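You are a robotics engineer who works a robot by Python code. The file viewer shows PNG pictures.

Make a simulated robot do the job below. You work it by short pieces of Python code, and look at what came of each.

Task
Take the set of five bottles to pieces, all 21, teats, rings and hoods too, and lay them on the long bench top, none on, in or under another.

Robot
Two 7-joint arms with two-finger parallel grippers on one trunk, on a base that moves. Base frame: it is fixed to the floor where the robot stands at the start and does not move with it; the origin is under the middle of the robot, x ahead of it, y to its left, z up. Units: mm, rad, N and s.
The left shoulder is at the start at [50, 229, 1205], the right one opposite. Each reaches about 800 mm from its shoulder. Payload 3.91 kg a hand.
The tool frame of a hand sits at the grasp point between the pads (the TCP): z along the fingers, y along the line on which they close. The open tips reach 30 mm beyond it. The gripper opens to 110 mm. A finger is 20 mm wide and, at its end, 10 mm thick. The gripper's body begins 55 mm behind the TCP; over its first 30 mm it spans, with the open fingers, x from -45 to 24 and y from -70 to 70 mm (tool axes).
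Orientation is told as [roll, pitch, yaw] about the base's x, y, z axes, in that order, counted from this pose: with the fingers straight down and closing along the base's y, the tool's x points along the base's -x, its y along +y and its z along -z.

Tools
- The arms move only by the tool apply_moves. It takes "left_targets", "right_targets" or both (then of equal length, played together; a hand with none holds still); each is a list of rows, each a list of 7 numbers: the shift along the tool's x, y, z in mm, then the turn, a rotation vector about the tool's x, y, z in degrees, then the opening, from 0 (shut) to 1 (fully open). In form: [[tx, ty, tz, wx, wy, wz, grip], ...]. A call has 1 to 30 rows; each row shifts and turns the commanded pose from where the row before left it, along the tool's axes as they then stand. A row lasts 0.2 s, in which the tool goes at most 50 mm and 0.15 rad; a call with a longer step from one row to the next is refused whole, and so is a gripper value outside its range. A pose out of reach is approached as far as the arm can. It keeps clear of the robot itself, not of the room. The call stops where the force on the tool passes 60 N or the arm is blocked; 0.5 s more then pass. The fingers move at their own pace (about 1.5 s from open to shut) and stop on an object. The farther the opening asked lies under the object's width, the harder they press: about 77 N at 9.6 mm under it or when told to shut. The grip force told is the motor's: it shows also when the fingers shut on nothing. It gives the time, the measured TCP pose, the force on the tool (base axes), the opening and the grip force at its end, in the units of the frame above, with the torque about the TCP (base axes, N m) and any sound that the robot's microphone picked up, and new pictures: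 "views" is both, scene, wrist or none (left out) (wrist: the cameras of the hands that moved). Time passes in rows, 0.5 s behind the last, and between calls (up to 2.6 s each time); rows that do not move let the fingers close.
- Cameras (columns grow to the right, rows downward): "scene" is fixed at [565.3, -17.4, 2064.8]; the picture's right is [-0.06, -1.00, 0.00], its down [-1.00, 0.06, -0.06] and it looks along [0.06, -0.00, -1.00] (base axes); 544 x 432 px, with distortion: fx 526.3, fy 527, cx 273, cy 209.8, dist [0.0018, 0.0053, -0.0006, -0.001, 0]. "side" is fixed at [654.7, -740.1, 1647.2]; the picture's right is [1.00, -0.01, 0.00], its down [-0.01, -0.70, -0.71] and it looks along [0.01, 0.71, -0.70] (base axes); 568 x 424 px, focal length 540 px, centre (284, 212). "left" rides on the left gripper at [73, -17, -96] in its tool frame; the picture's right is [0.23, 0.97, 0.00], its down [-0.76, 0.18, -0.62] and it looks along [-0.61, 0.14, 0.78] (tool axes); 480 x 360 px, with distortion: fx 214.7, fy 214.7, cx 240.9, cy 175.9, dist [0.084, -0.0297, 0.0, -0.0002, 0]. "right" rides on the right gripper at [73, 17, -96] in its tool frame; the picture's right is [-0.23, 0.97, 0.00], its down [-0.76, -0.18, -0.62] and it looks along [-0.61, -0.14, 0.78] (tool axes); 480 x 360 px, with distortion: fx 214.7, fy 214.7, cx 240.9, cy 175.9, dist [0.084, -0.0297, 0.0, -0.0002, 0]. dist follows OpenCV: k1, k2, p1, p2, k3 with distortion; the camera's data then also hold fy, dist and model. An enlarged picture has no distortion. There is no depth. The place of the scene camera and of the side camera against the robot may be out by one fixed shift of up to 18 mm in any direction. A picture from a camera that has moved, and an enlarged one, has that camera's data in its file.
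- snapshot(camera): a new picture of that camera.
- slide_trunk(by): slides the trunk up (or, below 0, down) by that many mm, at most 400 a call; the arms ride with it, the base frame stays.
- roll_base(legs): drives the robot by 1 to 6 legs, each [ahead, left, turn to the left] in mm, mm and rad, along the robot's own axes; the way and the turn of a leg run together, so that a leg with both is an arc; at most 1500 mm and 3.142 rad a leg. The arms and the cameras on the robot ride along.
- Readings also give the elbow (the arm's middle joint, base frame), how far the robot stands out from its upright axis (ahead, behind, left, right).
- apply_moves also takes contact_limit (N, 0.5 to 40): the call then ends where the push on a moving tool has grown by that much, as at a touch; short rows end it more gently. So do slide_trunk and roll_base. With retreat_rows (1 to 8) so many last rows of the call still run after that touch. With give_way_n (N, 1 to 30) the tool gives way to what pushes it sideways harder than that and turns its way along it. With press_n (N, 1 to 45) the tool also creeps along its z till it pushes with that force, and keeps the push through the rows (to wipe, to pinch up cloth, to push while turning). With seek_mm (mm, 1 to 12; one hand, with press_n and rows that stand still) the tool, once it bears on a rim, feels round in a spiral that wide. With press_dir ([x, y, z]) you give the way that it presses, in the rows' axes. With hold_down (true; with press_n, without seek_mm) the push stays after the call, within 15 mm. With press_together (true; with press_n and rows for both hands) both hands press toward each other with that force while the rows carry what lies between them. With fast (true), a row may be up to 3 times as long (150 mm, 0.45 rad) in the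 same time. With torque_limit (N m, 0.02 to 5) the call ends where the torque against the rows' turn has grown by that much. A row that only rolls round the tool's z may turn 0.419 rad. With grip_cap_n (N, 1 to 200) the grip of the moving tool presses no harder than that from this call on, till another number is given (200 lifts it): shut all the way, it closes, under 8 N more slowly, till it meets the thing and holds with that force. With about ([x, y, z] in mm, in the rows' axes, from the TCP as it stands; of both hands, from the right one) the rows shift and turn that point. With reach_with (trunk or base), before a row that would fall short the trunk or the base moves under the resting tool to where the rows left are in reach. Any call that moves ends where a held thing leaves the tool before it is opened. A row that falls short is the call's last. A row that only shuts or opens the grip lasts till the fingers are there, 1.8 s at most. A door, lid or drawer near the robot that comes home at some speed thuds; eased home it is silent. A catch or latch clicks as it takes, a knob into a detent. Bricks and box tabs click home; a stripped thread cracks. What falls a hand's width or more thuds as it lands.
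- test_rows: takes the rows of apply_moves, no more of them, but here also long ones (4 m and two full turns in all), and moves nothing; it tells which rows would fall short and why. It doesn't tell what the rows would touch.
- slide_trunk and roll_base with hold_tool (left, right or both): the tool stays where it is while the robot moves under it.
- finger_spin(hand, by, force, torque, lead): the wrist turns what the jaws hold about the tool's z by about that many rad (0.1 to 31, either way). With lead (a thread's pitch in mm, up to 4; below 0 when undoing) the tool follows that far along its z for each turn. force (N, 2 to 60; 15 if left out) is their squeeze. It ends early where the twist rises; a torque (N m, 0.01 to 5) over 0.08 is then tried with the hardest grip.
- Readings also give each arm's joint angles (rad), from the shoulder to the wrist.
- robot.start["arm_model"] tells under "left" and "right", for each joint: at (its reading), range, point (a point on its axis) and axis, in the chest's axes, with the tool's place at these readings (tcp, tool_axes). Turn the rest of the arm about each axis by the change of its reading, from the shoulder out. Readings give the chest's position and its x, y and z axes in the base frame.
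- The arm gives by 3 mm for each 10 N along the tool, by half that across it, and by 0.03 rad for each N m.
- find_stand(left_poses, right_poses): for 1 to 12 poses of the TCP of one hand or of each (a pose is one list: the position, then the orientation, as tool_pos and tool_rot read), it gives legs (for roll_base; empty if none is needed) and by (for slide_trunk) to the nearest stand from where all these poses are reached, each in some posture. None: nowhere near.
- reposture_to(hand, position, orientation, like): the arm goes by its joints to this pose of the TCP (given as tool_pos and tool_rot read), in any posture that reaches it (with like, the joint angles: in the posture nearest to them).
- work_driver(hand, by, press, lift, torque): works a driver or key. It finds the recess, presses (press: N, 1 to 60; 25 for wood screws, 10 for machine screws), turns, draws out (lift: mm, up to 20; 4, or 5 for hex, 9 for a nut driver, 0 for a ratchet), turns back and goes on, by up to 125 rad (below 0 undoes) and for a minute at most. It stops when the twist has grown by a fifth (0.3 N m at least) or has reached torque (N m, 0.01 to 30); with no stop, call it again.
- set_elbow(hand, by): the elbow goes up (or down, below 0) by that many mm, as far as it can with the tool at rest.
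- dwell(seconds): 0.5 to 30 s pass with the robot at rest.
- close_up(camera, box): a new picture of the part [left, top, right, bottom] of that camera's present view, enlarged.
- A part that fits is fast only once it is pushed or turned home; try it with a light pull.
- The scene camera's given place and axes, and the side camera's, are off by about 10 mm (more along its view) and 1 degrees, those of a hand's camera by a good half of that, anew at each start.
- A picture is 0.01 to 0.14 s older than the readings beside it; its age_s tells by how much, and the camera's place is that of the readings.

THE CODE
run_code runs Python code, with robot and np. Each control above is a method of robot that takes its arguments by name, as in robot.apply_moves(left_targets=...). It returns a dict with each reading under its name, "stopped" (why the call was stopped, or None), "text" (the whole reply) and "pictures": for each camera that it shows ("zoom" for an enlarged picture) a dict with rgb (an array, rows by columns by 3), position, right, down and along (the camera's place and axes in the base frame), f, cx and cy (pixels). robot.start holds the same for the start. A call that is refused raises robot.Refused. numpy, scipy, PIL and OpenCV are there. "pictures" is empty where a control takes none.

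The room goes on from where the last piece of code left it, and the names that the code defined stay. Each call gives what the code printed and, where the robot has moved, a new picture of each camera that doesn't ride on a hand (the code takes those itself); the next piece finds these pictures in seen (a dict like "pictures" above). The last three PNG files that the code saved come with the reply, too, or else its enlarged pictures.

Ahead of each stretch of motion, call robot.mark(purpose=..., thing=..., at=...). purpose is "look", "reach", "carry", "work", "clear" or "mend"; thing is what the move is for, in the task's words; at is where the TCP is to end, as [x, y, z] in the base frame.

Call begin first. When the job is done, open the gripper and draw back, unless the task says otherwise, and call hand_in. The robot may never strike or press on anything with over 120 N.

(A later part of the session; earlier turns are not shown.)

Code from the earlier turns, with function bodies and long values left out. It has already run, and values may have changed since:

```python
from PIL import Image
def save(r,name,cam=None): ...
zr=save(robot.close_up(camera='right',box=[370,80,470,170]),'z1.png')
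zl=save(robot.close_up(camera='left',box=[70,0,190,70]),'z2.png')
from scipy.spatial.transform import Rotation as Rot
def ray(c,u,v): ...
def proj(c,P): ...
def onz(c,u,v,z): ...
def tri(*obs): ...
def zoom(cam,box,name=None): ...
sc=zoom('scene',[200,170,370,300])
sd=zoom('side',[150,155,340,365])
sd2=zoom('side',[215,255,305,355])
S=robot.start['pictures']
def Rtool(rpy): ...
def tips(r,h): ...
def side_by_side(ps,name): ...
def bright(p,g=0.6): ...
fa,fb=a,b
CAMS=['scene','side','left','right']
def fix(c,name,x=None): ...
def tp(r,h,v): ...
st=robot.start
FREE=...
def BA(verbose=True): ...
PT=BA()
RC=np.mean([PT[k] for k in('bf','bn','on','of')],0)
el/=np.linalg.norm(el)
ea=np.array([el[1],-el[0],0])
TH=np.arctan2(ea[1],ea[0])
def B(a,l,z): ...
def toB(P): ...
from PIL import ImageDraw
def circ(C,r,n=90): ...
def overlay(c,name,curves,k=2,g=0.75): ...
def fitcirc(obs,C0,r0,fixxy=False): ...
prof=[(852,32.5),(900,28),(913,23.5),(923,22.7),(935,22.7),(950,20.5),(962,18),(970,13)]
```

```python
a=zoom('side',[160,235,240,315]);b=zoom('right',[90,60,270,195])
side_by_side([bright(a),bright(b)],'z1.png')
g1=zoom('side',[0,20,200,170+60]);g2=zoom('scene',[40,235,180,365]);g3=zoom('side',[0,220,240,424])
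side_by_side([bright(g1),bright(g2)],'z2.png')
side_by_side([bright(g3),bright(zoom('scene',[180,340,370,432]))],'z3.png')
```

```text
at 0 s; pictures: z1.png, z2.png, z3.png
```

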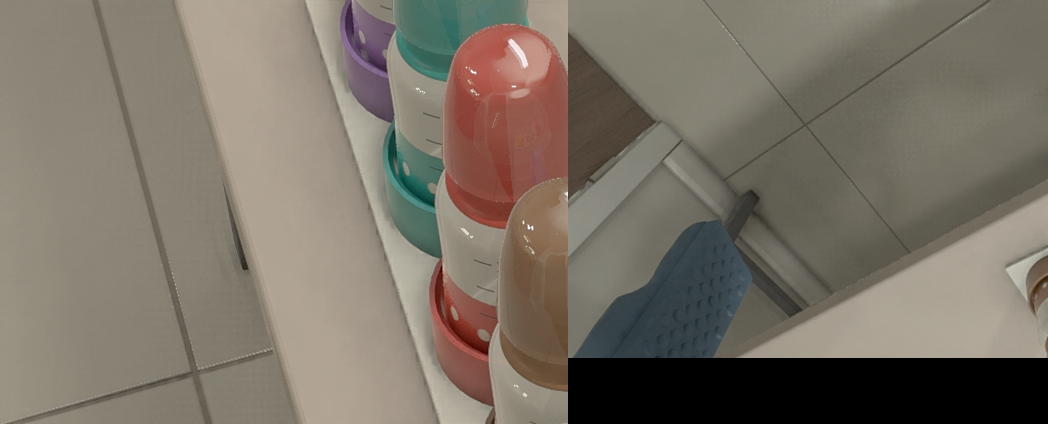

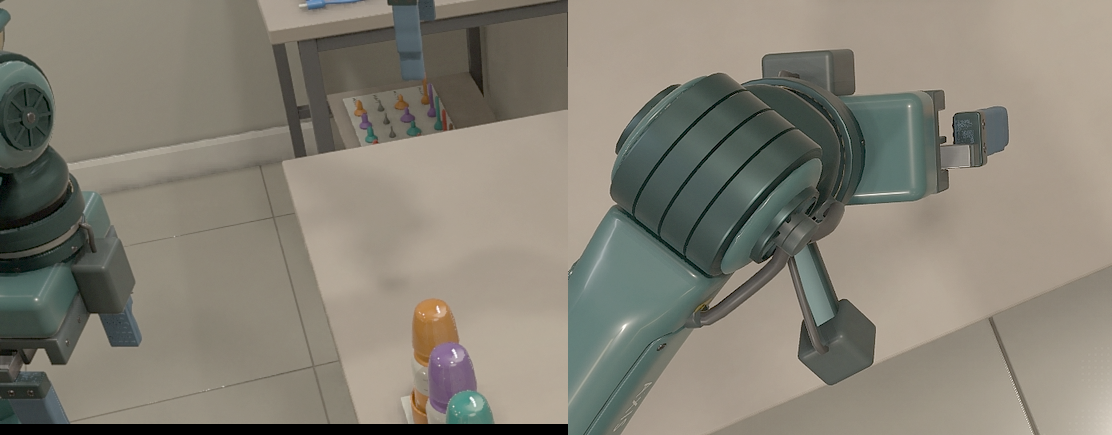

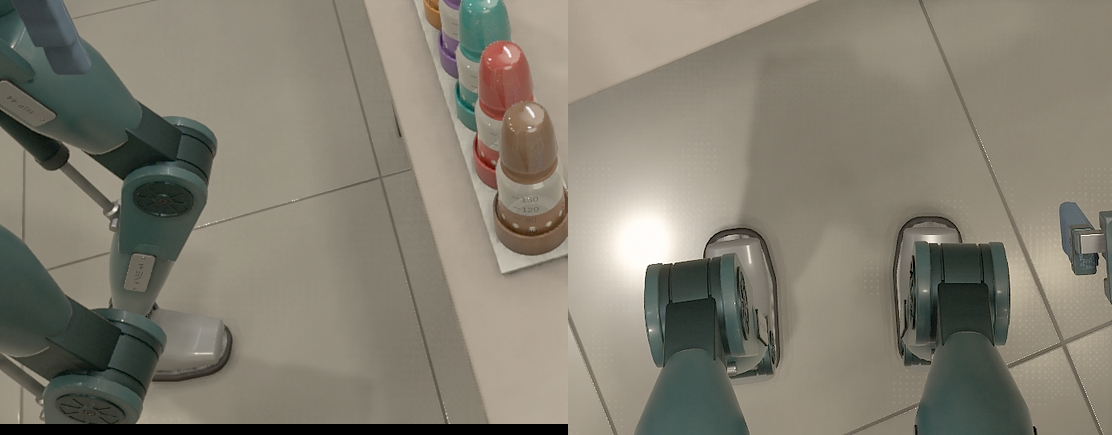

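```python
tgt=B(-320,215,0);th=TH
V=np.array([[np.sin(th)/th,-(1-np.cos(th))/th],[(1-np.cos(th))/th,np.sin(th)/th]])
v=np.linalg.solve(V,tgt[:2]);print(tgt,v)
robot.mark(purpose='reach',thing='the set of five bottles',at=B(30,-12,1166).tolist())
last=robot.roll_base(legs=[[float(v[0]),float(v[1]),float(th)]])
print(last['text'])
print(toB(last['left_tool_pos']),toB(last['right_tool_pos']))
```

```text
[202.   43.3   0. ] [207.1  11.1]
clock: 2.1
left_tool_pos: [629.6, 419.8, 1190.5]
left_tool_rot: [-0.001, -0.005, 0.314]
left_force: [-0.5, 0.1, -0.1]
left_wrist_torque: [0.02, -0.02, -0.02]
left_finger_gap: 109.9
left_gripper_force: 0.1
left_joint angles: [1.943, 0.653, -1.6, 1.337, -1.325, 1.827, -2.429]
left_elbow: [356.7, 515.6, 1296.9]
right_tool_pos: [605.6, -63.4, 1164.1]
right_tool_rot: [-0.001, -0.002, 0.314]
right_force: [0.6, -0.6, 0.5]
right_wrist_torque: [0.02, -0.02, 0.02]
right_finger_gap: 110.0
right_gripper_force: 0.1
right_joint angles: [1.606, 0.96, -1.066, 2.112, -1.257, 2.011, -1.913]
right_elbow: [579.9, -331.0, 1221.8]
trunk travel left (down, up): [-425.0, 78.0]
robot x, y, heading: [202.4, 41.3, 0.312]
stands out: [570.0, 295.0, 464.0, 542.0]
chest position: [203.0, 44.0, 1206.4]
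chest axes: [[0.9511, 0.3088, 0.0004], [-0.3088, 0.9511, 0.0001], [-0.0003, -0.0002, 1.0]]
[ 203.4  440.  1190.5] [  30.5  -11.8 1164.1]
at 2 s; pictures: scene, side
```

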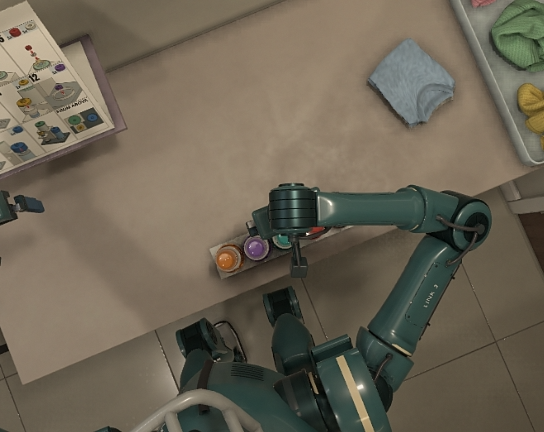

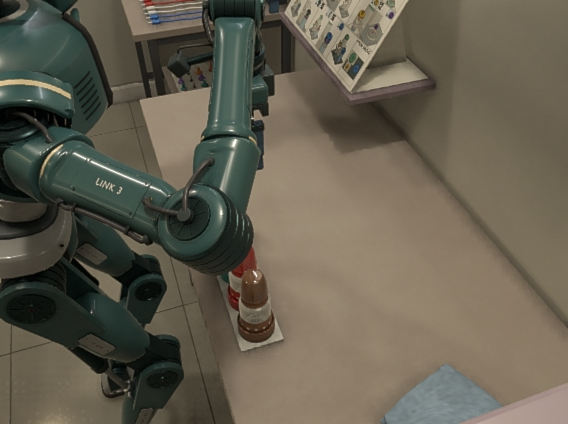

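```python
from scipy.spatial.transform import Slerp
ez=np.array([0,0,1.])
def pose(h,r=None):
    r=r or last;return np.array(r[h+'_tool_pos'],float),Rtool(r[h+'_tool_rot'])
def rpy(R): return Rot.from_matrix(R@np.diag([-1.,1,-1])).as_euler('xyz')
def Rdown(psi):
    "fingers down; psi = direction of tool x (camera side) in bench frame, deg CCW from 'into the bench'"
    x=np.cos(np.radians(psi))*ea+np.sin(np.radians(psi))*el;z=-ez
    return np.stack([x,np.cross(z,x),z],1)
def Rside(psi,phi):
    "fingers pointing to psi, tilted phi down, camera on top"
    d=np.cos(np.radians(psi))*ea+np.sin(np.radians(psi))*el;c,s=np.cos(np.radians(phi)),np.sin(np.radians(phi))
    z=c*d-s*ez;x=s*d+c*ez
    return np.stack([x,np.cross(z,x),z],1)
def sample(wps,vmax=42,wmax=0.135,acc=16,rad=35,end_slow=5,start_slow=8):
    "wps: list of (p,R,grip); returns poses, one per row, on a corner-rounded path with eased speed"
    P=np.array([w[0] for w in wps],float);n=len(P)
    Rs=Rot.from_matrix([w[1] for w in wps]);G=np.array([w[2] for w in wps],float)
    sl=Slerp(np.arange(n),Rs);u=np.linspace(0,n-1,200*(n-1)+1)
    X=np.stack([np.interp(u,np.arange(n),P[:,k]) for k in range(3)],1)
    for i in range(1,n-1):
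        L0,L1=np.linalg.norm(P[i]-P[i-1]),np.linalg.norm(P[i+1]-P[i])
        r=wps[i][3] if len(wps[i])>3 else rad
        if min(L0,L1)<1e-6 or r<=0: continue
        r=min(r,L0*.5,L1*.5);a,b=r/L0,r/L1
        A=P[i]+(P[i-1]-P[i])*a;Bq=P[i]+(P[i+1]-P[i])*b
        m=(u>=i-a)&(u<=i+b);t=np.where(u[m]<i,(u[m]-(i-a))/a*.5,.5+(u[m]-i)/b*.5)[:,None]
        X[m]=(1-t)**2*A+2*t*(1-t)*P[i]+t**2*Bq
    RR=sl(u);dw=(RR[:-1].inv()*RR[1:]).magnitude()
    ds=np.maximum(np.linalg.norm(np.diff(X,axis=0),axis=1),dw*vmax/wmax)+1e-9
    s=np.r_[0,np.cumsum(ds)];sm=(s[1:]+s[:-1])/2
    v=np.minimum(vmax,np.minimum(np.sqrt(start_slow**2+2*acc*sm),np.sqrt(end_slow**2+2*acc*(s[-1]-sm))))
    T=np.r_[0,np.cumsum(ds/v)];N=max(1,int(np.ceil(T[-1])))
    uu=np.clip(np.interp(np.arange(1,N+1)*T[-1]/N,T,u),0,n-1)
    return [(np.array([np.interp(q,u,X[:,k]) for k in range(3)]),sl(q).as_matrix(),float(np.interp(q,np.arange(n),G))) for q in uu]
def torows(p,R,poses):
    rows=[]
    for q,Q,g in poses:
        rows.append([*map(float,R.T@(q-p)),*map(float,Rot.from_matrix(R.T@Q).as_rotvec(degrees=True)),float(np.clip(g,0,1))]);p,R=q,Q
    return rows
GR={'left':1.,'right':1.}
def plan(h,wps,**k):
    p,R=pose(h);return sample([(p,R,GR[h])]+list(wps),**k)
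def brief(r=None):
    r=r or last
    print('t',r['clock'],'stopped:',r['stopped'],'chest z',r['chest position'][2])
    for h in('left','right'):
        print(' ',h,toB(r[h+'_tool_pos']),'F',np.array([np.dot(r[h+'_force'],e) for e in(ea,el,ez)]),'T',r[h+'_wrist_torque'],'gap',r[h+'_finger_gap'],'grip',r[h+'_gripper_force'],'q',[round(x,2) for x in r[h+'_joint angles']],'elb',toB(r[h+'_elbow']))
    keys=set(k for k in st.keys())
    ex=[l for l in r['text'].split('\n') if l.split(':')[0] not in keys]
    if ex:print('  ',ex)
def mkrows(L=None,R=None):
    n=max(len(L or []),len(R or []));a={}
    for h,ps in(('left',L),('right',R)):
        if ps:
            ps=list(ps)+[ps[-1]]*(n-len(ps));a[h+'_targets']=torows(*pose(h),ps)
    return a
def run(L=None,R=None,show=True,**k):
    global last
    a=mkrows(L,R);last=robot.apply_moves(**a,**k)
    if L:GR['left']=L[-1][2]
    if R:GR['right']=R[-1][2]
    if show or last['stopped']:brief()
    return last
def test(L=None,R=None):
    r=robot.test_rows(**mkrows(L,R));print(r['text']);return r
def snap(cam,name=None):
    p=robot.snapshot(camera=cam)['pictures'][cam]
    if name:Image.fromarray(p['rgb']).save(name)
    return p
ra=snap('right');la=snap('left')
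side_by_side([ra,la],'z1.png')
print(proj(fix(ra,'right'),[PT[k] for k in('bf','bn','on','of')]))
```

```text
[[156.5  77.4]
 [133.9  27.4]
 [357.6 -41.4]
 [351.8  24.9]]
at 2 s; pictures: z1.png
```

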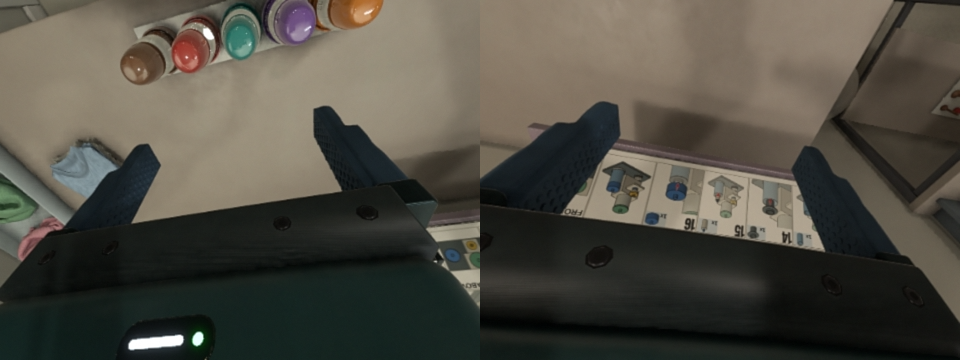

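```python
rb=zoom('right',[110,0,250,105])
cur=[circ(B(0,l,z),r) for l in(-136,-68,0) for z,r in[(852,32.5),(935,22.7),(962,19)]]+[np.array([PT[k] for k in('bf','bn')])]
overlay(rb,'right',cur).save('z1.png')
ZB=818.5
AS=125;LS=[90,165,240,315,390];LR=[-136,-68,0,68,136]
PHI=18;RL=Rside(-90,PHI);ZL=ZB+44
def Lpos(i): return B(AS,LS[i],ZL)-15*RL[:,2]
Lp=plan('left',[(Lpos(0)+[0,0,70]+60*el,RL,.85),(Lpos(0),RL,.8)])
Rp=plan('right',[(B(0,-136,1040),Rdown(90),.65),(B(0,-136,1020),Rdown(90),.62)])
print(len(Lp),len(Rp))
r=test(Lp,Rp);print(r.keys())
```

```text
19 14
every row is in reach
dict_keys(['stopped', 'text', 'every row is in reach', 'pictures'])
at 2 s; pictures: scene, side, z1.png
```

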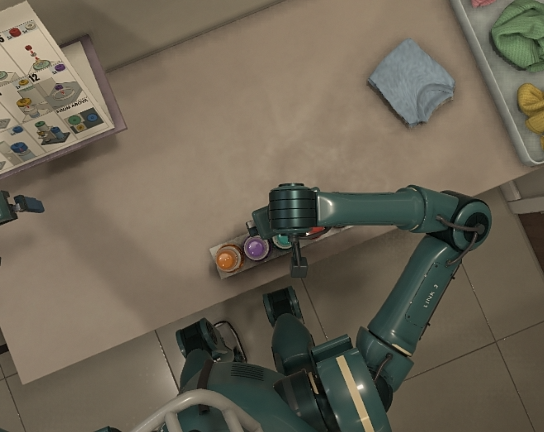

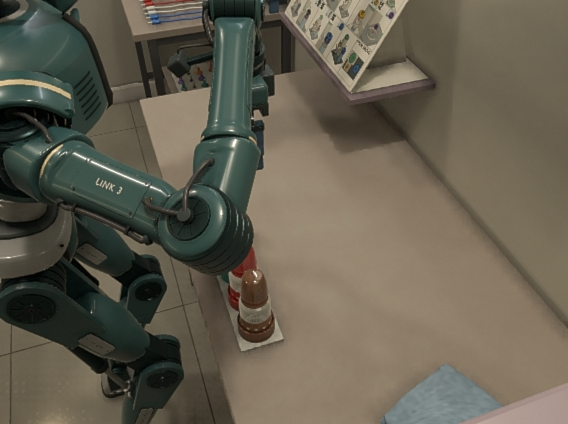

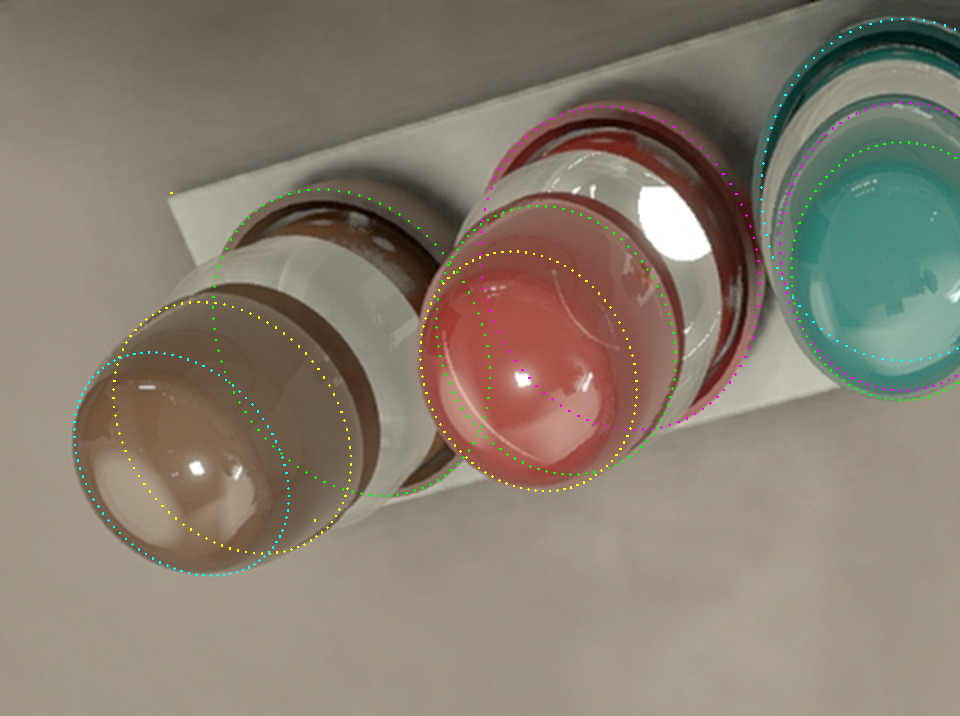

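```python
Lp=plan('left',[(Lpos(0)+[0,0,70]+60*el,RL,.82)])
Rp=plan('right',[(B(0,-136,1020),Rdown(90),.6)],vmax=30,wmax=.11)
print(len(Lp),len(Rp))
robot.mark(purpose='reach',thing='brown bottle by its hood',at=B(0,-136,957).tolist())
run(Lp,Rp)
ra=snap('right');la=snap('left')
side_by_side([ra,la],'z1.png')
```

```text
17 16
t 6.2 stopped: None chest z 1205.5
  left [126.8 166.5 936.2] F [ 0.1 -0.8 -0.4] T [0.02, -0.02, -0.01] gap 90.6 grip 0.1 q [1.02, 0.56, -1.49, 1.58, -0.76, 0.52, -1.42] elb [ -35.9  590.4 1064. ]
  right [   1.5 -136.6 1020.5] F [ 0.  -0.5  0.1] T [0.0, -0.03, 0.0] gap 66.4 grip 0.1 q [1.45, 1.52, -1.43, 2.26, -1.55, 1.59, -0.84] elb [-235.7 -323.4 1206.9]
   ["left joints allow a turn about the tool's z of: [1.745, -5.76]", "right joints allow a turn about the tool's z of: [3.84, -2.094]"]
at 6 s; pictures: scene, side, z1.png
```

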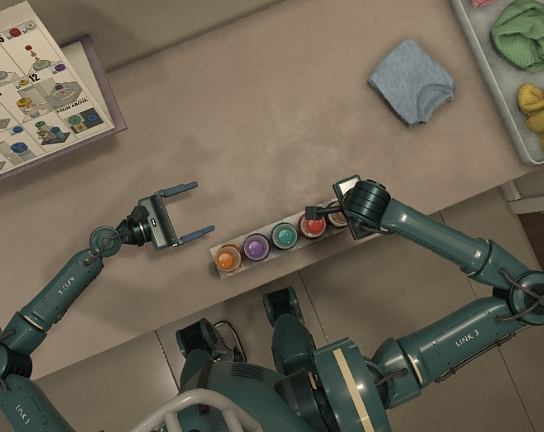

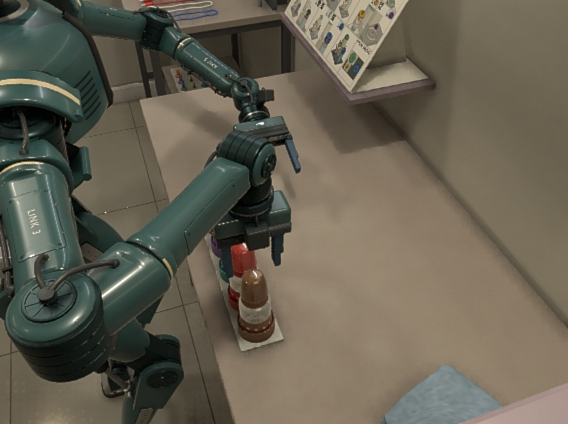

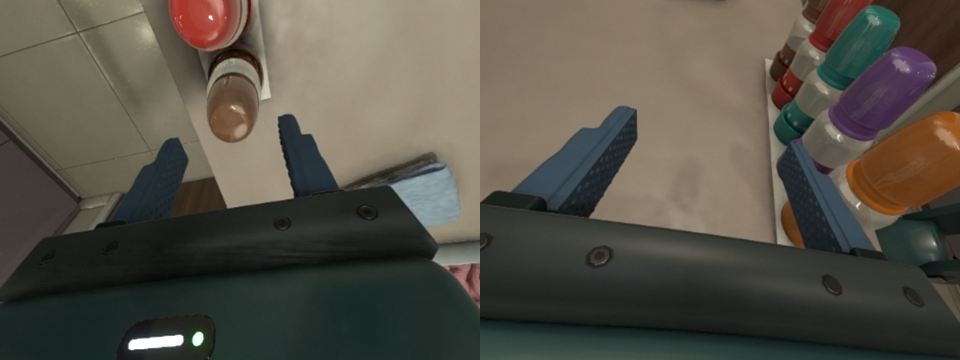

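```python
lb=zoom('left',[330,100,480,250]);rb=zoom('right',[175,40,315,145])
prof=[(852,32.5),(900,28),(913,23.5),(923,22.7),(935,22.7),(950,21),(962,19),(970,13)]
overlay(lb,'left',[circ(B(0,136,z),r) for z,r in prof]).save('z1.png')
overlay(rb,'right',[circ(B(0,-136,z),r) for z,r in prof]+[np.array([PT[k] for k in('bf','bn')])]).save('z2.png')
lc=zoom('left',[270,20,430,180],'z3.png')
```

```text
at 6 s; pictures: z1.png, z2.png, z3.png
```

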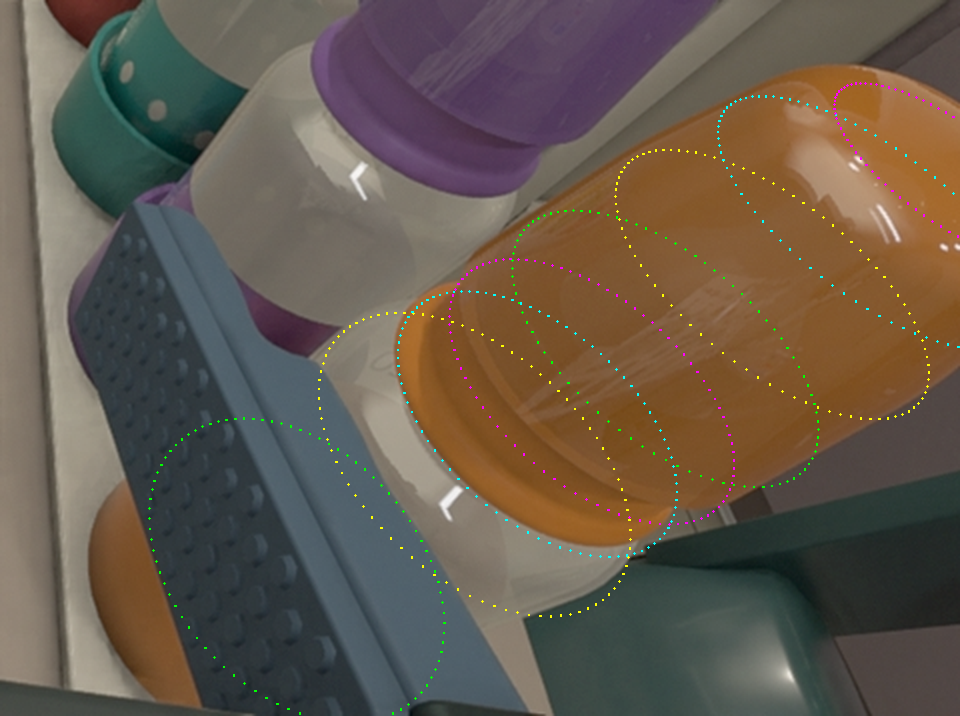

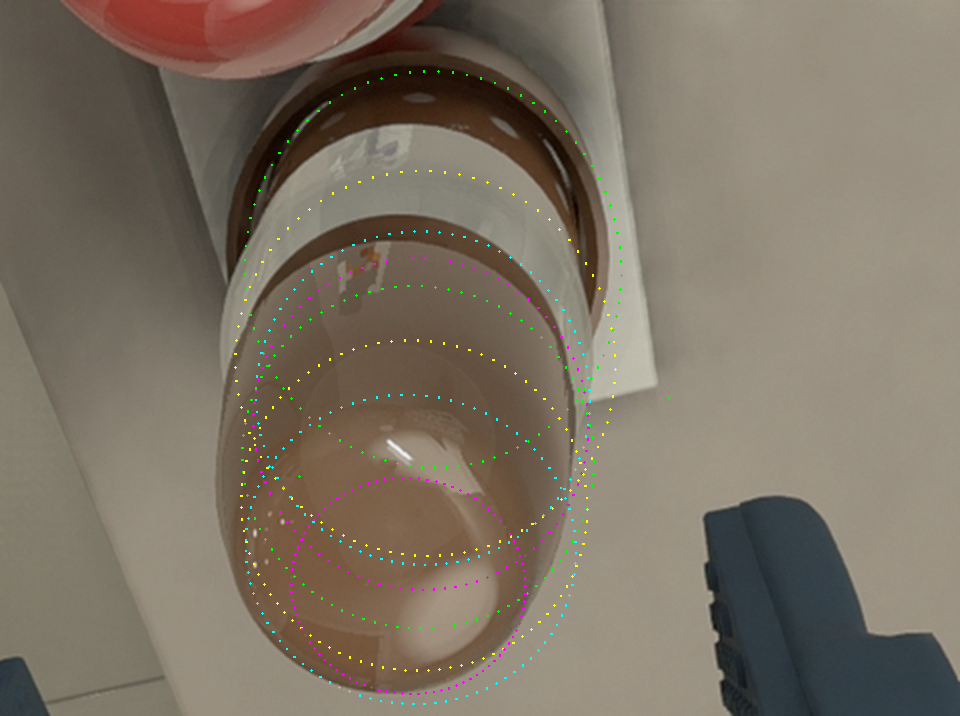

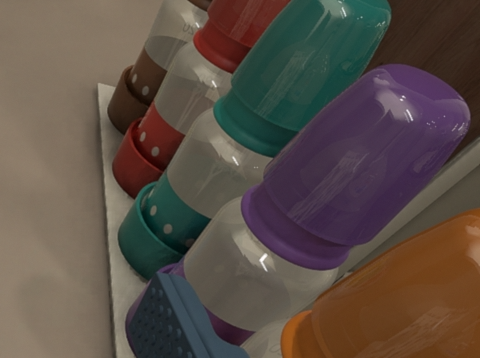

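```python
FREE['bf'][0].extend([('right',rb,(328,192.3),1.5),('left',lc,(97,83),1.5)])
PT=BA()
for k in PT:print(k,toB(PT[k]))
x,e=fitcirc([('right',rb,np.array([(420,50),(330,72),(262,130),(229,215),(520,78),(585,150),(608,250),(598,320)])/2-.25),('right',rb,np.array([(420,50)])/2-.25)],B(0,-136,852),32.5);print(toB(x[:3]),x[3],e)
prof=[(852,32.5),(900,28),(913,23.5),(923,23.3),(935,23),(950,21.5),(962,19),(970,13)]
overlay(lb,'left',[circ(B(0,136,z),r) for z,r in prof]).save('z1.png')
overlay(rb,'right',[circ(B(0,-136,z),r) for z,r in prof]+[np.array([PT[k] for k in('bf','bn')])]).save('z2.png')
```

```text
K side [-0.6 -0.3]
K side [-2.4  1.7]
K side [2.8 0.5]
K side [1.9 1.1]
K scene [-1.6  0.1]
K scene [5.7 0.3]
K scene [ 0.7 -1.7]
K left [ 0.1 -2.8]
K left [1.  6.7]
K left [ 0.8 -4.3]
K left [-2.1 -0.1]
K right [-1.8 -0.3]
K right [1.5 4.8]
K right [ 1.3 -0.6]
K right [-2.6 -5.3]
bf scene [-0.5  0.4] [ 662.6 -213.9  825.2]
bf side [-0.3  0.1] [ 662.6 -213.9  825.2]
bf right [1.2 1. ] [ 662.6 -213.9  825.2]
bf left [0.5 1.5] [ 662.6 -213.9  825.2]
bn scene [0.2 0.5] [ 589.7 -237.2  825.1]
bn side [ 0.9 -0.6] [ 589.7 -237.2  825.1]
bn right [-0.9 -0.5] [ 589.7 -237.2  825.1]
on scene [-0.1 -0.8] [482.7  94.6 825.2]
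on side [-0.6 -0.2] [482.7  94.6 825.2]
on right [-0.1 -0.2] [482.7  94.6 825.2]
on left [-0.2 -1. ] [482.7  94.6 825.2]
of scene [-0.  0.] [555.8 118.2 825.2]
of left [-0.  0.] [555.8 118.2 825.2]
scene [25.03, -5.56, -4.84, -0.55, -0.43, 0.15]
side [-0.65, 3.62, 2.23, 0.47, 0.24, -0.06]
left [3.66, -0.35, 11.57, -0.77, 0.15, -0.01]
right [4.17, 2.75, -2.23, -0.56, 0.13, -0.3]
bf [  38.  -172.6  825.2]
bn [ -38.6 -172.1  825.1]
on [-37.2 176.5 825.2]
of [ 39.5 176.3 825.2]
[  -0.8 -133.1  852.4] 32.70374725744546 [0.7 0.9 0.6 0.4 1.4 1.1 0.7 0.5 0.7]
at 6 s; pictures: z1.png, z2.png
```

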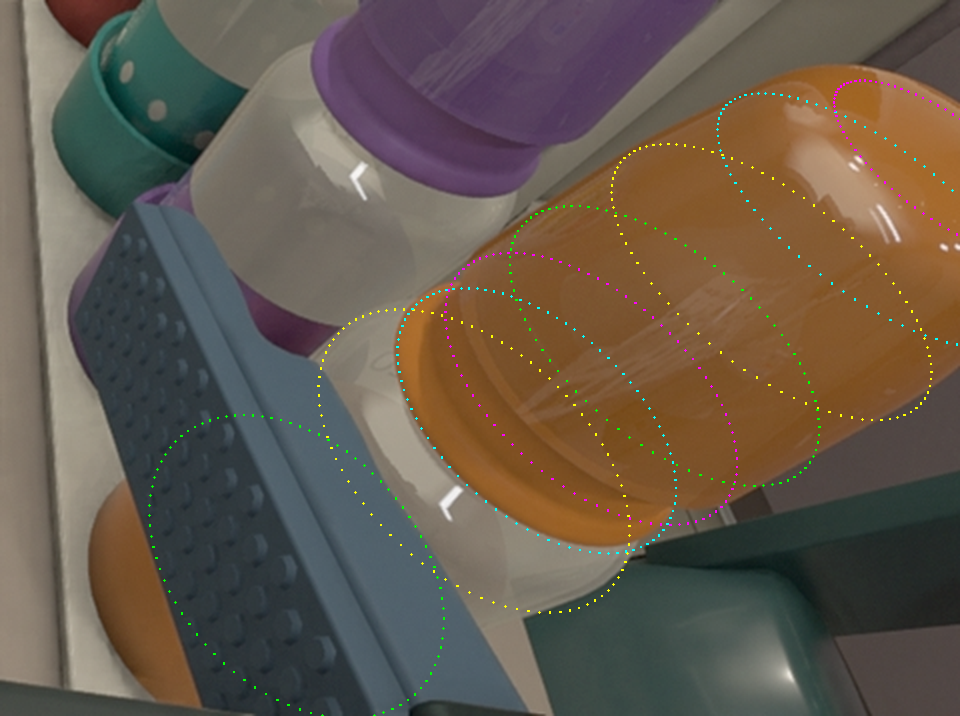

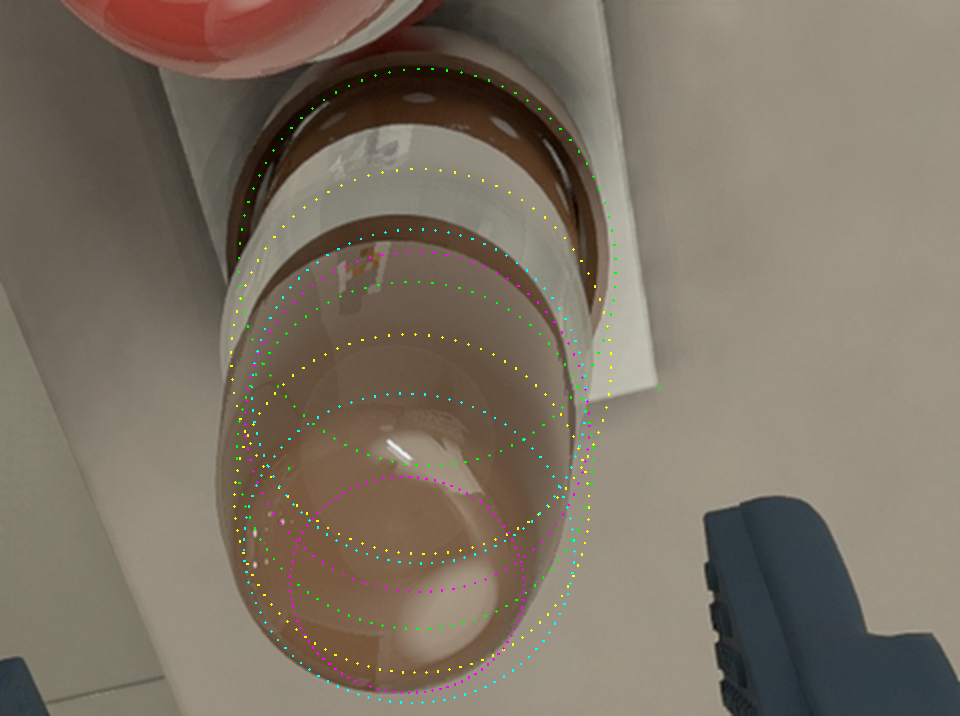

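```python
ZB=820;ZL=ZB+43;ZH=958
Lp=plan('left',[(Lpos(0),RL,.78)],vmax=25)
Rp=plan('right',[(B(-1.3,-134.3,1000),Rdown(90),.58),(B(-1.3,-134.3,ZH),Rdown(90),.56)],vmax=18)
run(Lp,Rp)
def grip(h,g,cap=None,show=True,**k):
    global last
    if cap:k['grip_cap_n']=cap
    last=robot.apply_moves(**{h+'_targets':[[0,0,0,0,0,0,float(g)]]},**k);GR[h]=g
    if show or last['stopped']:brief()
grip('right',0,25)
ra=snap('right');la=snap('left')
side_by_side([ra,la],'z1.png')
zoom('side',[200,210,310,350],'z2.png');
```

```text
t 7.7 stopped: None chest z 1205.5
  left [122.2 103.2 868.6] F [-0.6  0.1  0. ] T [0.03, -0.02, 0.02] gap 86.4 grip 0.1 q [0.88, 0.32, -1.46, 1.32, -0.78, 0.52, -1.55] elb [ -34.6  523.  1015.2]
  right [  -2.7 -135.2  958.6] F [ 0.2 -0.5  0.6] T [0.02, 0.01, -0.02] gap 62.3 grip 0.0 q [1.31, 1.51, -1.52, 2.26, -1.72, 1.42, -0.81] elb [-231.2 -321.8 1195.2]
   ["left joints allow a turn about the tool's z of: [1.571, -5.76]", "right joints allow a turn about the tool's z of: [3.665, -2.094]"]
t 9.3 stopped: None chest z 1205.5
  left [122.2 103.4 868.7] F [-0.2  0.5 -0.1] T [0.02, 0.01, -0.03] gap 86.4 grip 0.0 q [0.88, 0.32, -1.46, 1.32, -0.78, 0.52, -1.55] elb [ -33.9  522.5 1018.3]
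  right [  -2.7 -135.3  958.7] F [ 0.9 -0.1  0.2] T [0.01, -0.04, -0.02] gap 46.6 grip 21.2 q [1.31, 1.51, -1.52, 2.26, -1.72, 1.42, -0.81] elb [-231.4 -324.7 1194.4]
   ['left_mean force: [-0.06, -0.11, -0.32]', 'right_mean force: [0.18, -0.05, 0.11]', "right joints allow a turn about the tool's z of: [3.665, -2.094]"]
at 9 s; pictures: scene, side, z1.png, z2.png
```

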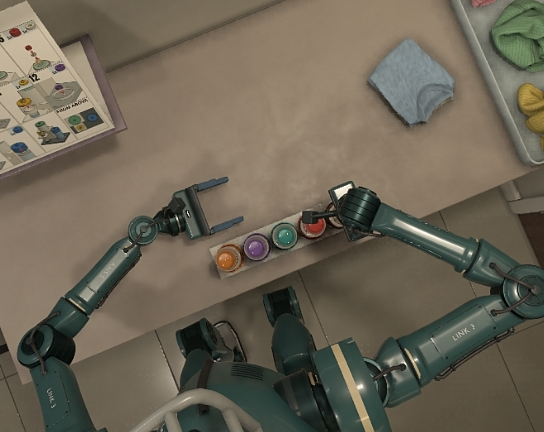

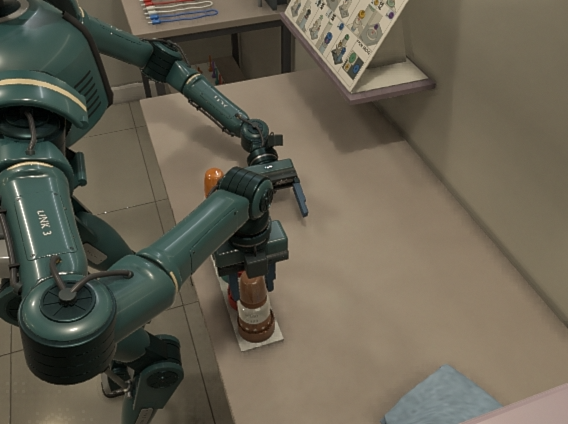

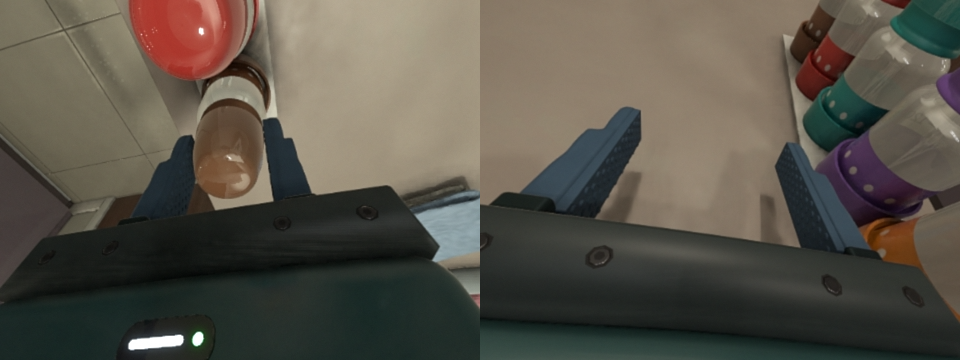

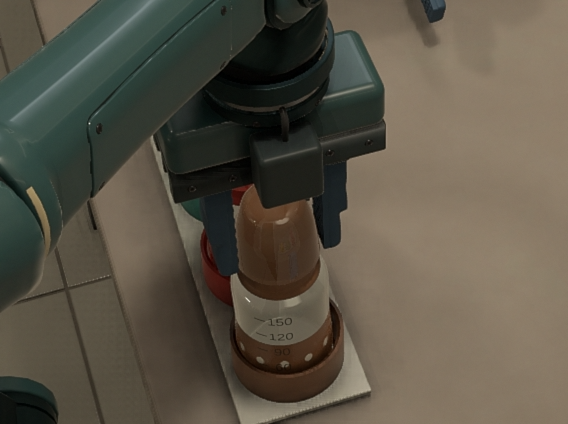

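```python
CMD={'right':(B(-2.7,-134.4,958),Rdown(90)),'left':(B(122.7,102.7,868.5),RL)}
def meas(h,r=None):
    r=r or last;return np.array(r[h+'_tool_pos'],float),Rtool(r[h+'_tool_rot'])
def pose(h,r=None): return CMD[h]
def blend(h,w):
    p,R=CMD[h];q,Q=meas(h)
    CMD[h]=(p+w*(q-p),R@Rot.from_rotvec(w*Rot.from_matrix(R.T@Q).as_rotvec()).as_matrix())
def err(h):
    p,R=CMD[h];q,Q=meas(h);return toB(q)-toB(p),Rot.from_matrix(R.T@Q).as_rotvec(degrees=True)
def run(L=None,R=None,show=True,w=.3,**k):
    global last
    a=mkrows(L,R);last=robot.apply_moves(**a,**k)
    for h,ps in(('left',L),('right',R)):
        if ps:
            GR[h]=ps[-1][2];CMD[h]=(ps[-1][0].copy(),ps[-1][1].copy())
            if show:print(' err',h,*err(h))
            if last['stopped']:CMD[h]=meas(h)
            elif np.linalg.norm(last[h+'_force'])<3:blend(h,w)
    if show or last['stopped']:brief()
    return last
print(err('left'),err('right'))
robot.mark(purpose='carry',thing='brown bottle',at=B(AS,LS[0],ZH-4).tolist())
p,R=CMD['right']
run(R=plan('right',[(p+[0,0,16],R,0)],vmax=6,start_slow=3,end_slow=3))
la=zoom('left',[280,0,400,110]);a=zoom('side',[200,210,310,350])
side_by_side([a,la],'z1.png')
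```

```text
(array([-0.5,  0.7,  0.2]), array([-0.2, -0.1, -0.1])) (array([ 0. , -0.9,  0.7]), array([-0.1, -0.4, -0.1]))
 err right [1.  0.4 0.3] [-0.1 -0.3 -0.3]
t 10.4 stopped: None chest z 1205.5
  left [122.2 103.3 868.7] F [-0.8 -0.3 -0.8] T [-0.01, -0.01, -0.02] gap 86.4 grip 0.0 q [0.88, 0.32, -1.46, 1.32, -0.78, 0.52, -1.55] elb [ -33.9  522.5 1018.3]
  right [  -1.7 -134.   974.3] F [-0.2 -0.8  0.1] T [0.0, -0.07, -0.01] gap 46.6 grip 21.5 q [1.33, 1.51, -1.49, 2.27, -1.68, 1.46, -0.82] elb [-232.7 -322.4 1196.3]
   ["right joints allow a turn about the tool's z of: [3.665, -2.094]"]
at 10 s; pictures: scene, side, z1.png
```

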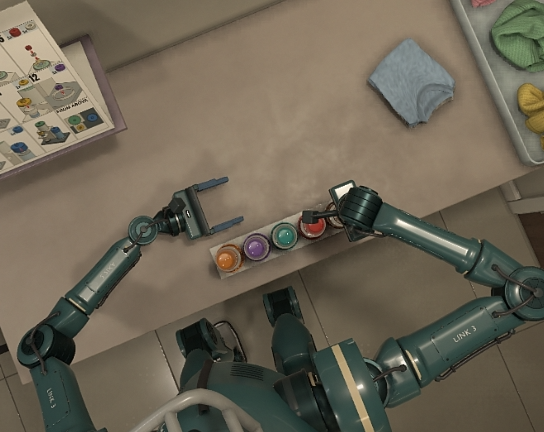

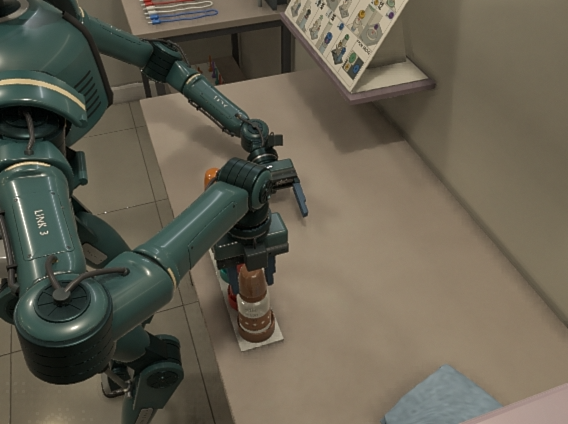

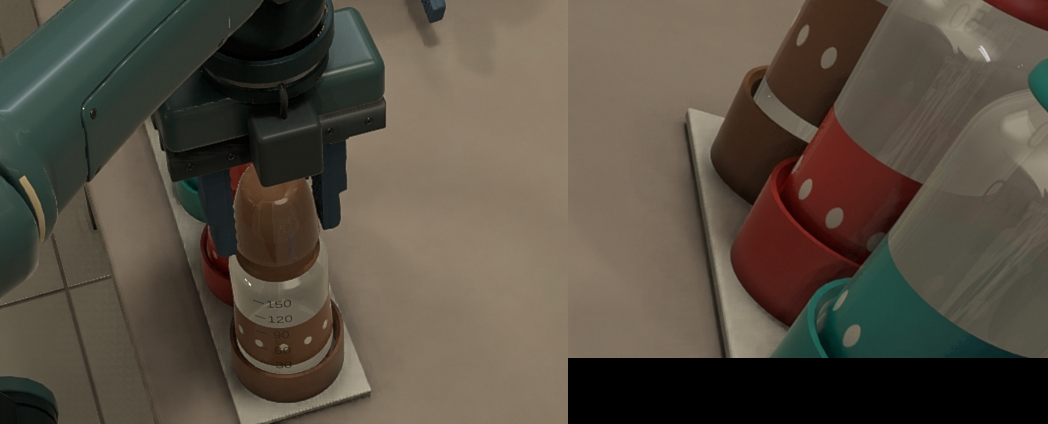

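```python
R0=Rdown(90);p,_=CMD['right']
S0=CMD['left'][0]+15*RL[:,2];sa,sl,_=toB(S0);print(sa,sl)
Rp=plan('right',[(np.r_[p[:2],1020],R0,0,20),(B(sa,-110,1015),R0,0,60),(B(sa,sl,985),R0,0,25),(B(sa,sl,962),R0,0)],vmax=34,acc=10)
print(len(Rp));test(R=Rp)
run(R=Rp)
ra=snap('right');la=snap('left')
side_by_side([ra,la],'z1.png')
```

```text
122.6999999999999 88.43415225557276
14
every row is in reach
 err right [-0.6  0.9  0.4] [-0.2 -0.1 -0.2]
t 13.7 stopped: None chest z 1207.4
  left [122.2 103.2 868.7] F [-1.  -0.2  0.1] T [0.01, 0.01, -0.03] gap 86.4 grip 0.0 q [0.88, 0.32, -1.46, 1.31, -0.78, 0.52, -1.56] elb [ -34.2  520.3 1017.1]
  right [122.1  89.3 962.4] F [ 0.5 -1.  -0.1] T [-0.05, -0.02, -0.01] gap 46.6 grip 21.0 q [1.41, 0.63, -1.54, 1.81, -1.72, 1.54, -0.39] elb [  -9.8 -182.1 1164.9]
   ["right joints allow a turn about the tool's z of: [3.491, -2.618]"]
at 14 s; pictures: scene, side, z1.png
```

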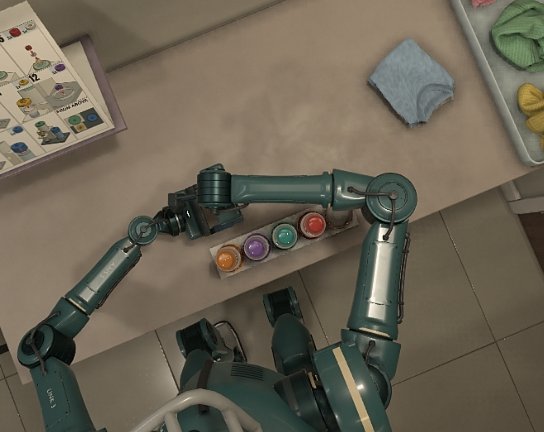

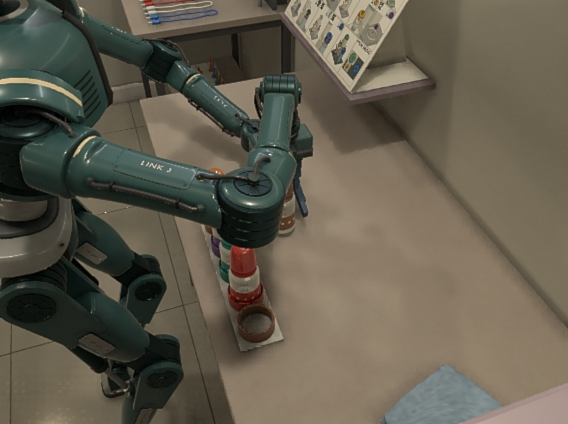

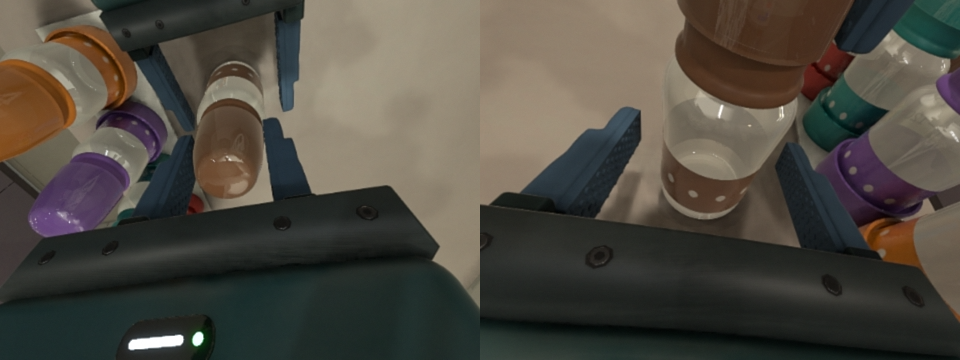

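```python
p,R=CMD['right']
run(R=[(p-[0,0,2.5*(k+1)],R,0) for k in range(7)],contact_limit=3)
lb=zoom('left',[150,0,390,230])
dz=toB(meas('right')[0])[2]-ZH
prof=[(825,26),(852,28),(900,28),(914,23.5),(924,23.3)]
overlay(lb,'left',[circ(B(sa,sl,z+dz),r) for z,r in prof]).save('z1.png')
```

```text
err right [ 0.3 -0.7  7.4] [-0.2 -0.1 -0.2]
t 15.4 stopped: stopped in row 6 (right hand): the force on the tool changed by as much as was asked; the commanded pose now lies on the row's line, as far along as the tool got chest z 1207.4
  left [122.1 103.3 868.7] F [-0.6  0.8 -0.4] T [-0.01, 0.0, -0.02] gap 86.4 grip 0.1 q [0.88, 0.32, -1.46, 1.31, -0.78, 0.52, -1.56] elb [ -34.2  520.3 1017.1]
  right [122.8  88.1 952. ] F [-0.1 -0.5  0.2] T [-0.05, 0.02, 0.03] gap 46.6 grip 20.9 q [1.39, 0.62, -1.55, 1.8, -1.74, 1.52, -0.39] elb [  -8.4 -180.3 1157.7]
   ["right joints allow a turn about the tool's z of: [3.491, -2.618]", "stopped in row 6 (right hand): the force on the tool changed by as much as was asked; the commanded pose now lies on the row's line, as far along as the tool got"]
at 15 s; pictures: scene, side, z1.png
```

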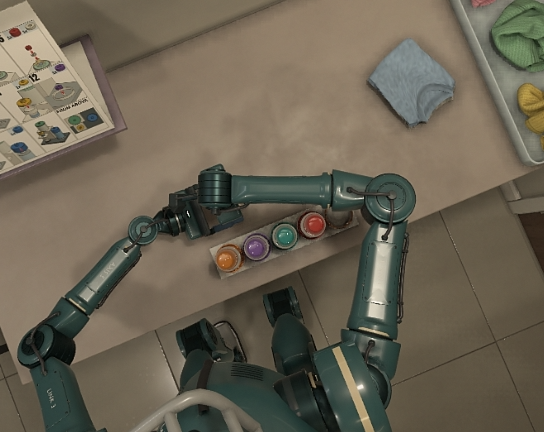

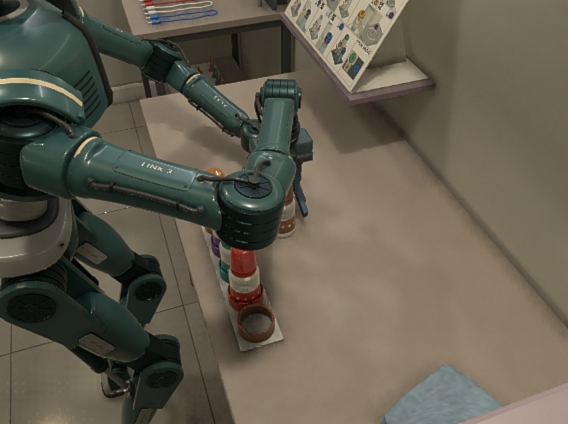

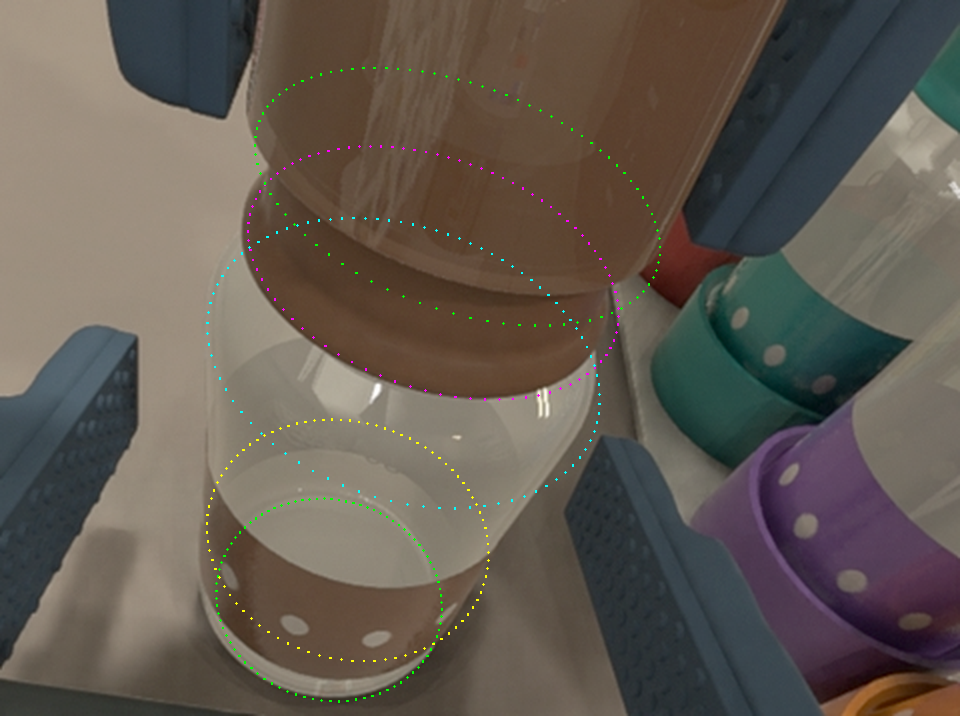

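```python
robot.mark(purpose='reach',thing='brown bottle',at=CMD['left'][0].tolist())
grip('left',0,50)
robot.mark(purpose='work',thing='brown hood',at=(CMD['right'][0]+[0,0,20]).tolist())
p,R=CMD['right']
run(R=[(p+[0,0,2.*(k+1)],R,0) for k in range(10)],contact_limit=28,grip_cap_n=35)
ra=snap('right');la=snap('left')
side_by_side([ra,la],'z1.png')
```

```text
t 16.9 stopped: None chest z 1207.4
  left [122.1 103.2 868.7] F [-0.2 -0.2 -0.7] T [0.04, 0.0, -0.02] gap 54.7 grip 44.1 q [0.88, 0.32, -1.46, 1.31, -0.78, 0.52, -1.56] elb [ -34.2  520.3 1017.1]
  right [122.9  89.3 952.4] F [-0.8 -0.3 -0.1] T [-0.01, 0.03, 0.01] gap 46.6 grip 21.0 q [1.39, 0.62, -1.55, 1.81, -1.74, 1.52, -0.39] elb [ -10.6 -181.5 1162.3]
   ['left_mean force: [-0.13, 0.01, 0.06]', 'right_mean force: [0.06, 0.15, 0.03]', "left joints allow a turn about the tool's z of: [1.571, -5.76]"]
 err right [-1.9  0.3  0.2] [0.  0.1 0. ]
t 19.3 stopped: None chest z 1207.4
  left [122.  103.3 868.7] F [0.5 0.3 0.2] T [-0.02, 0.01, 0.03] gap 54.7 grip 43.9 q [0.88, 0.32, -1.46, 1.31, -0.78, 0.52, -1.56] elb [ -34.2  520.3 1017.1]
  right [120.9  88.4 972.2] F [-1.4  0.   1. ] T [0.0, 0.02, 0.01] gap 46.1 grip 29.4 q [1.42, 0.63, -1.52, 1.82, -1.7, 1.56, -0.39] elb [  -8.9 -180.8 1166.7]
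   ["right joints allow a turn about the tool's z of: [3.316, -2.618]", 'heard: pop']
at 19 s; pictures: scene, side, z1.png
```

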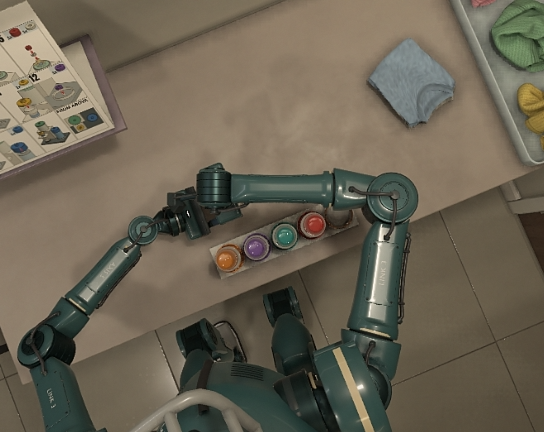

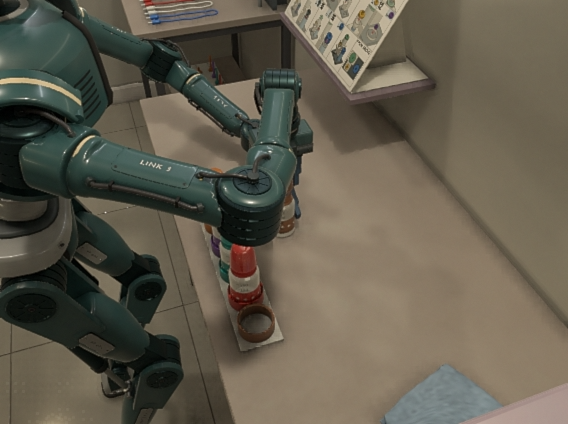

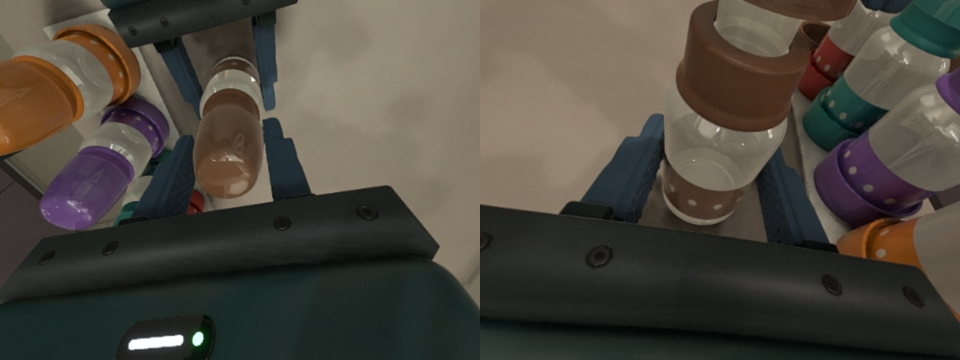

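```python
COL=[-265,-202,-139,-76,-13];AH,AR,AT=230,160,92
robot.mark(purpose='carry',thing='brown hood',at=B(AH,COL[0],851).tolist())
p,R=CMD['right']
Rp=plan('right',[(np.r_[p[:2],1030],R0,0,20),(B(190,-60,1010),R0,0,80),(B(AH,COL[0],905),R0,0,35),(B(AH,COL[0],858),R0,0)],vmax=42,acc=14)
print(len(Rp));r=test(R=Rp)
if 'every row is in reach' in r['text']:
    run(R=Rp)
    p,R=CMD['right']
    run(R=[(p-[0,0,2.5*(k+1)],R,0) for k in range(6)],contact_limit=3)
ra=snap('right');lb=zoom('left',[150,0,390,180])
side_by_side([ra,lb],'z1.png')
```

```text
14
every row is in reach
 err right [-1.4  0.3  1.8] [-0.2  0.  -0.2]
t 22.5 stopped: None chest z 1207.4
  left [122.2 103.3 868.7] F [-0.3 -0.4 -0.1] T [0.01, 0.02, -0.05] gap 54.7 grip 44.3 q [0.88, 0.32, -1.46, 1.31, -0.78, 0.52, -1.56] elb [ -34.2  520.3 1017.1]
  right [ 228.6 -264.7  859.8] F [ 0.5 -0.4 -0.6] T [-0.04, -0.01, -0.01] gap 46.1 grip 28.9 q [1.21, 0.83, -1.45, 0.79, -1.64, 1.29, -1.62] elb [ -58.2 -230.7 1130.2]
   ["right joints allow a turn about the tool's z of: [4.538, -1.396]"]
 err right [-0.6  0.2  8.6] [-0.2  0.  -0.2]
t 24.1 stopped: stopped in row 6 (right hand): the force on the tool changed by as much as was asked; the commanded pose now lies on the row's line, as far along as the tool got chest z 1207.4
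  left [122.  103.3 868.7] F [ 0.1 -0.1  0.1] T [0.01, 0.01, -0.03] gap 54.7 grip 44.6 q [0.88, 0.32, -1.46, 1.31, -0.78, 0.52, -1.56] elb [ -34.2  520.3 1017.1]
  right [ 229.  -264.7  852.1] F [-0.4  0.5  0.6] T [-0.04, 0.05, 0.0] gap 46.1 grip 29.4 q [1.2, 0.82, -1.45, 0.76, -1.64, 1.28, -1.63] elb [ -59.5 -226.6 1128.1]
   ["right joints allow a turn about the tool's z of: [4.538, -1.222]", "stopped in row 6 (right hand): the force on the tool changed by as much as was asked; the commanded pose now lies on the row's line, as far along as the tool got"]
at 24 s; pictures: scene, side, z1.png
```

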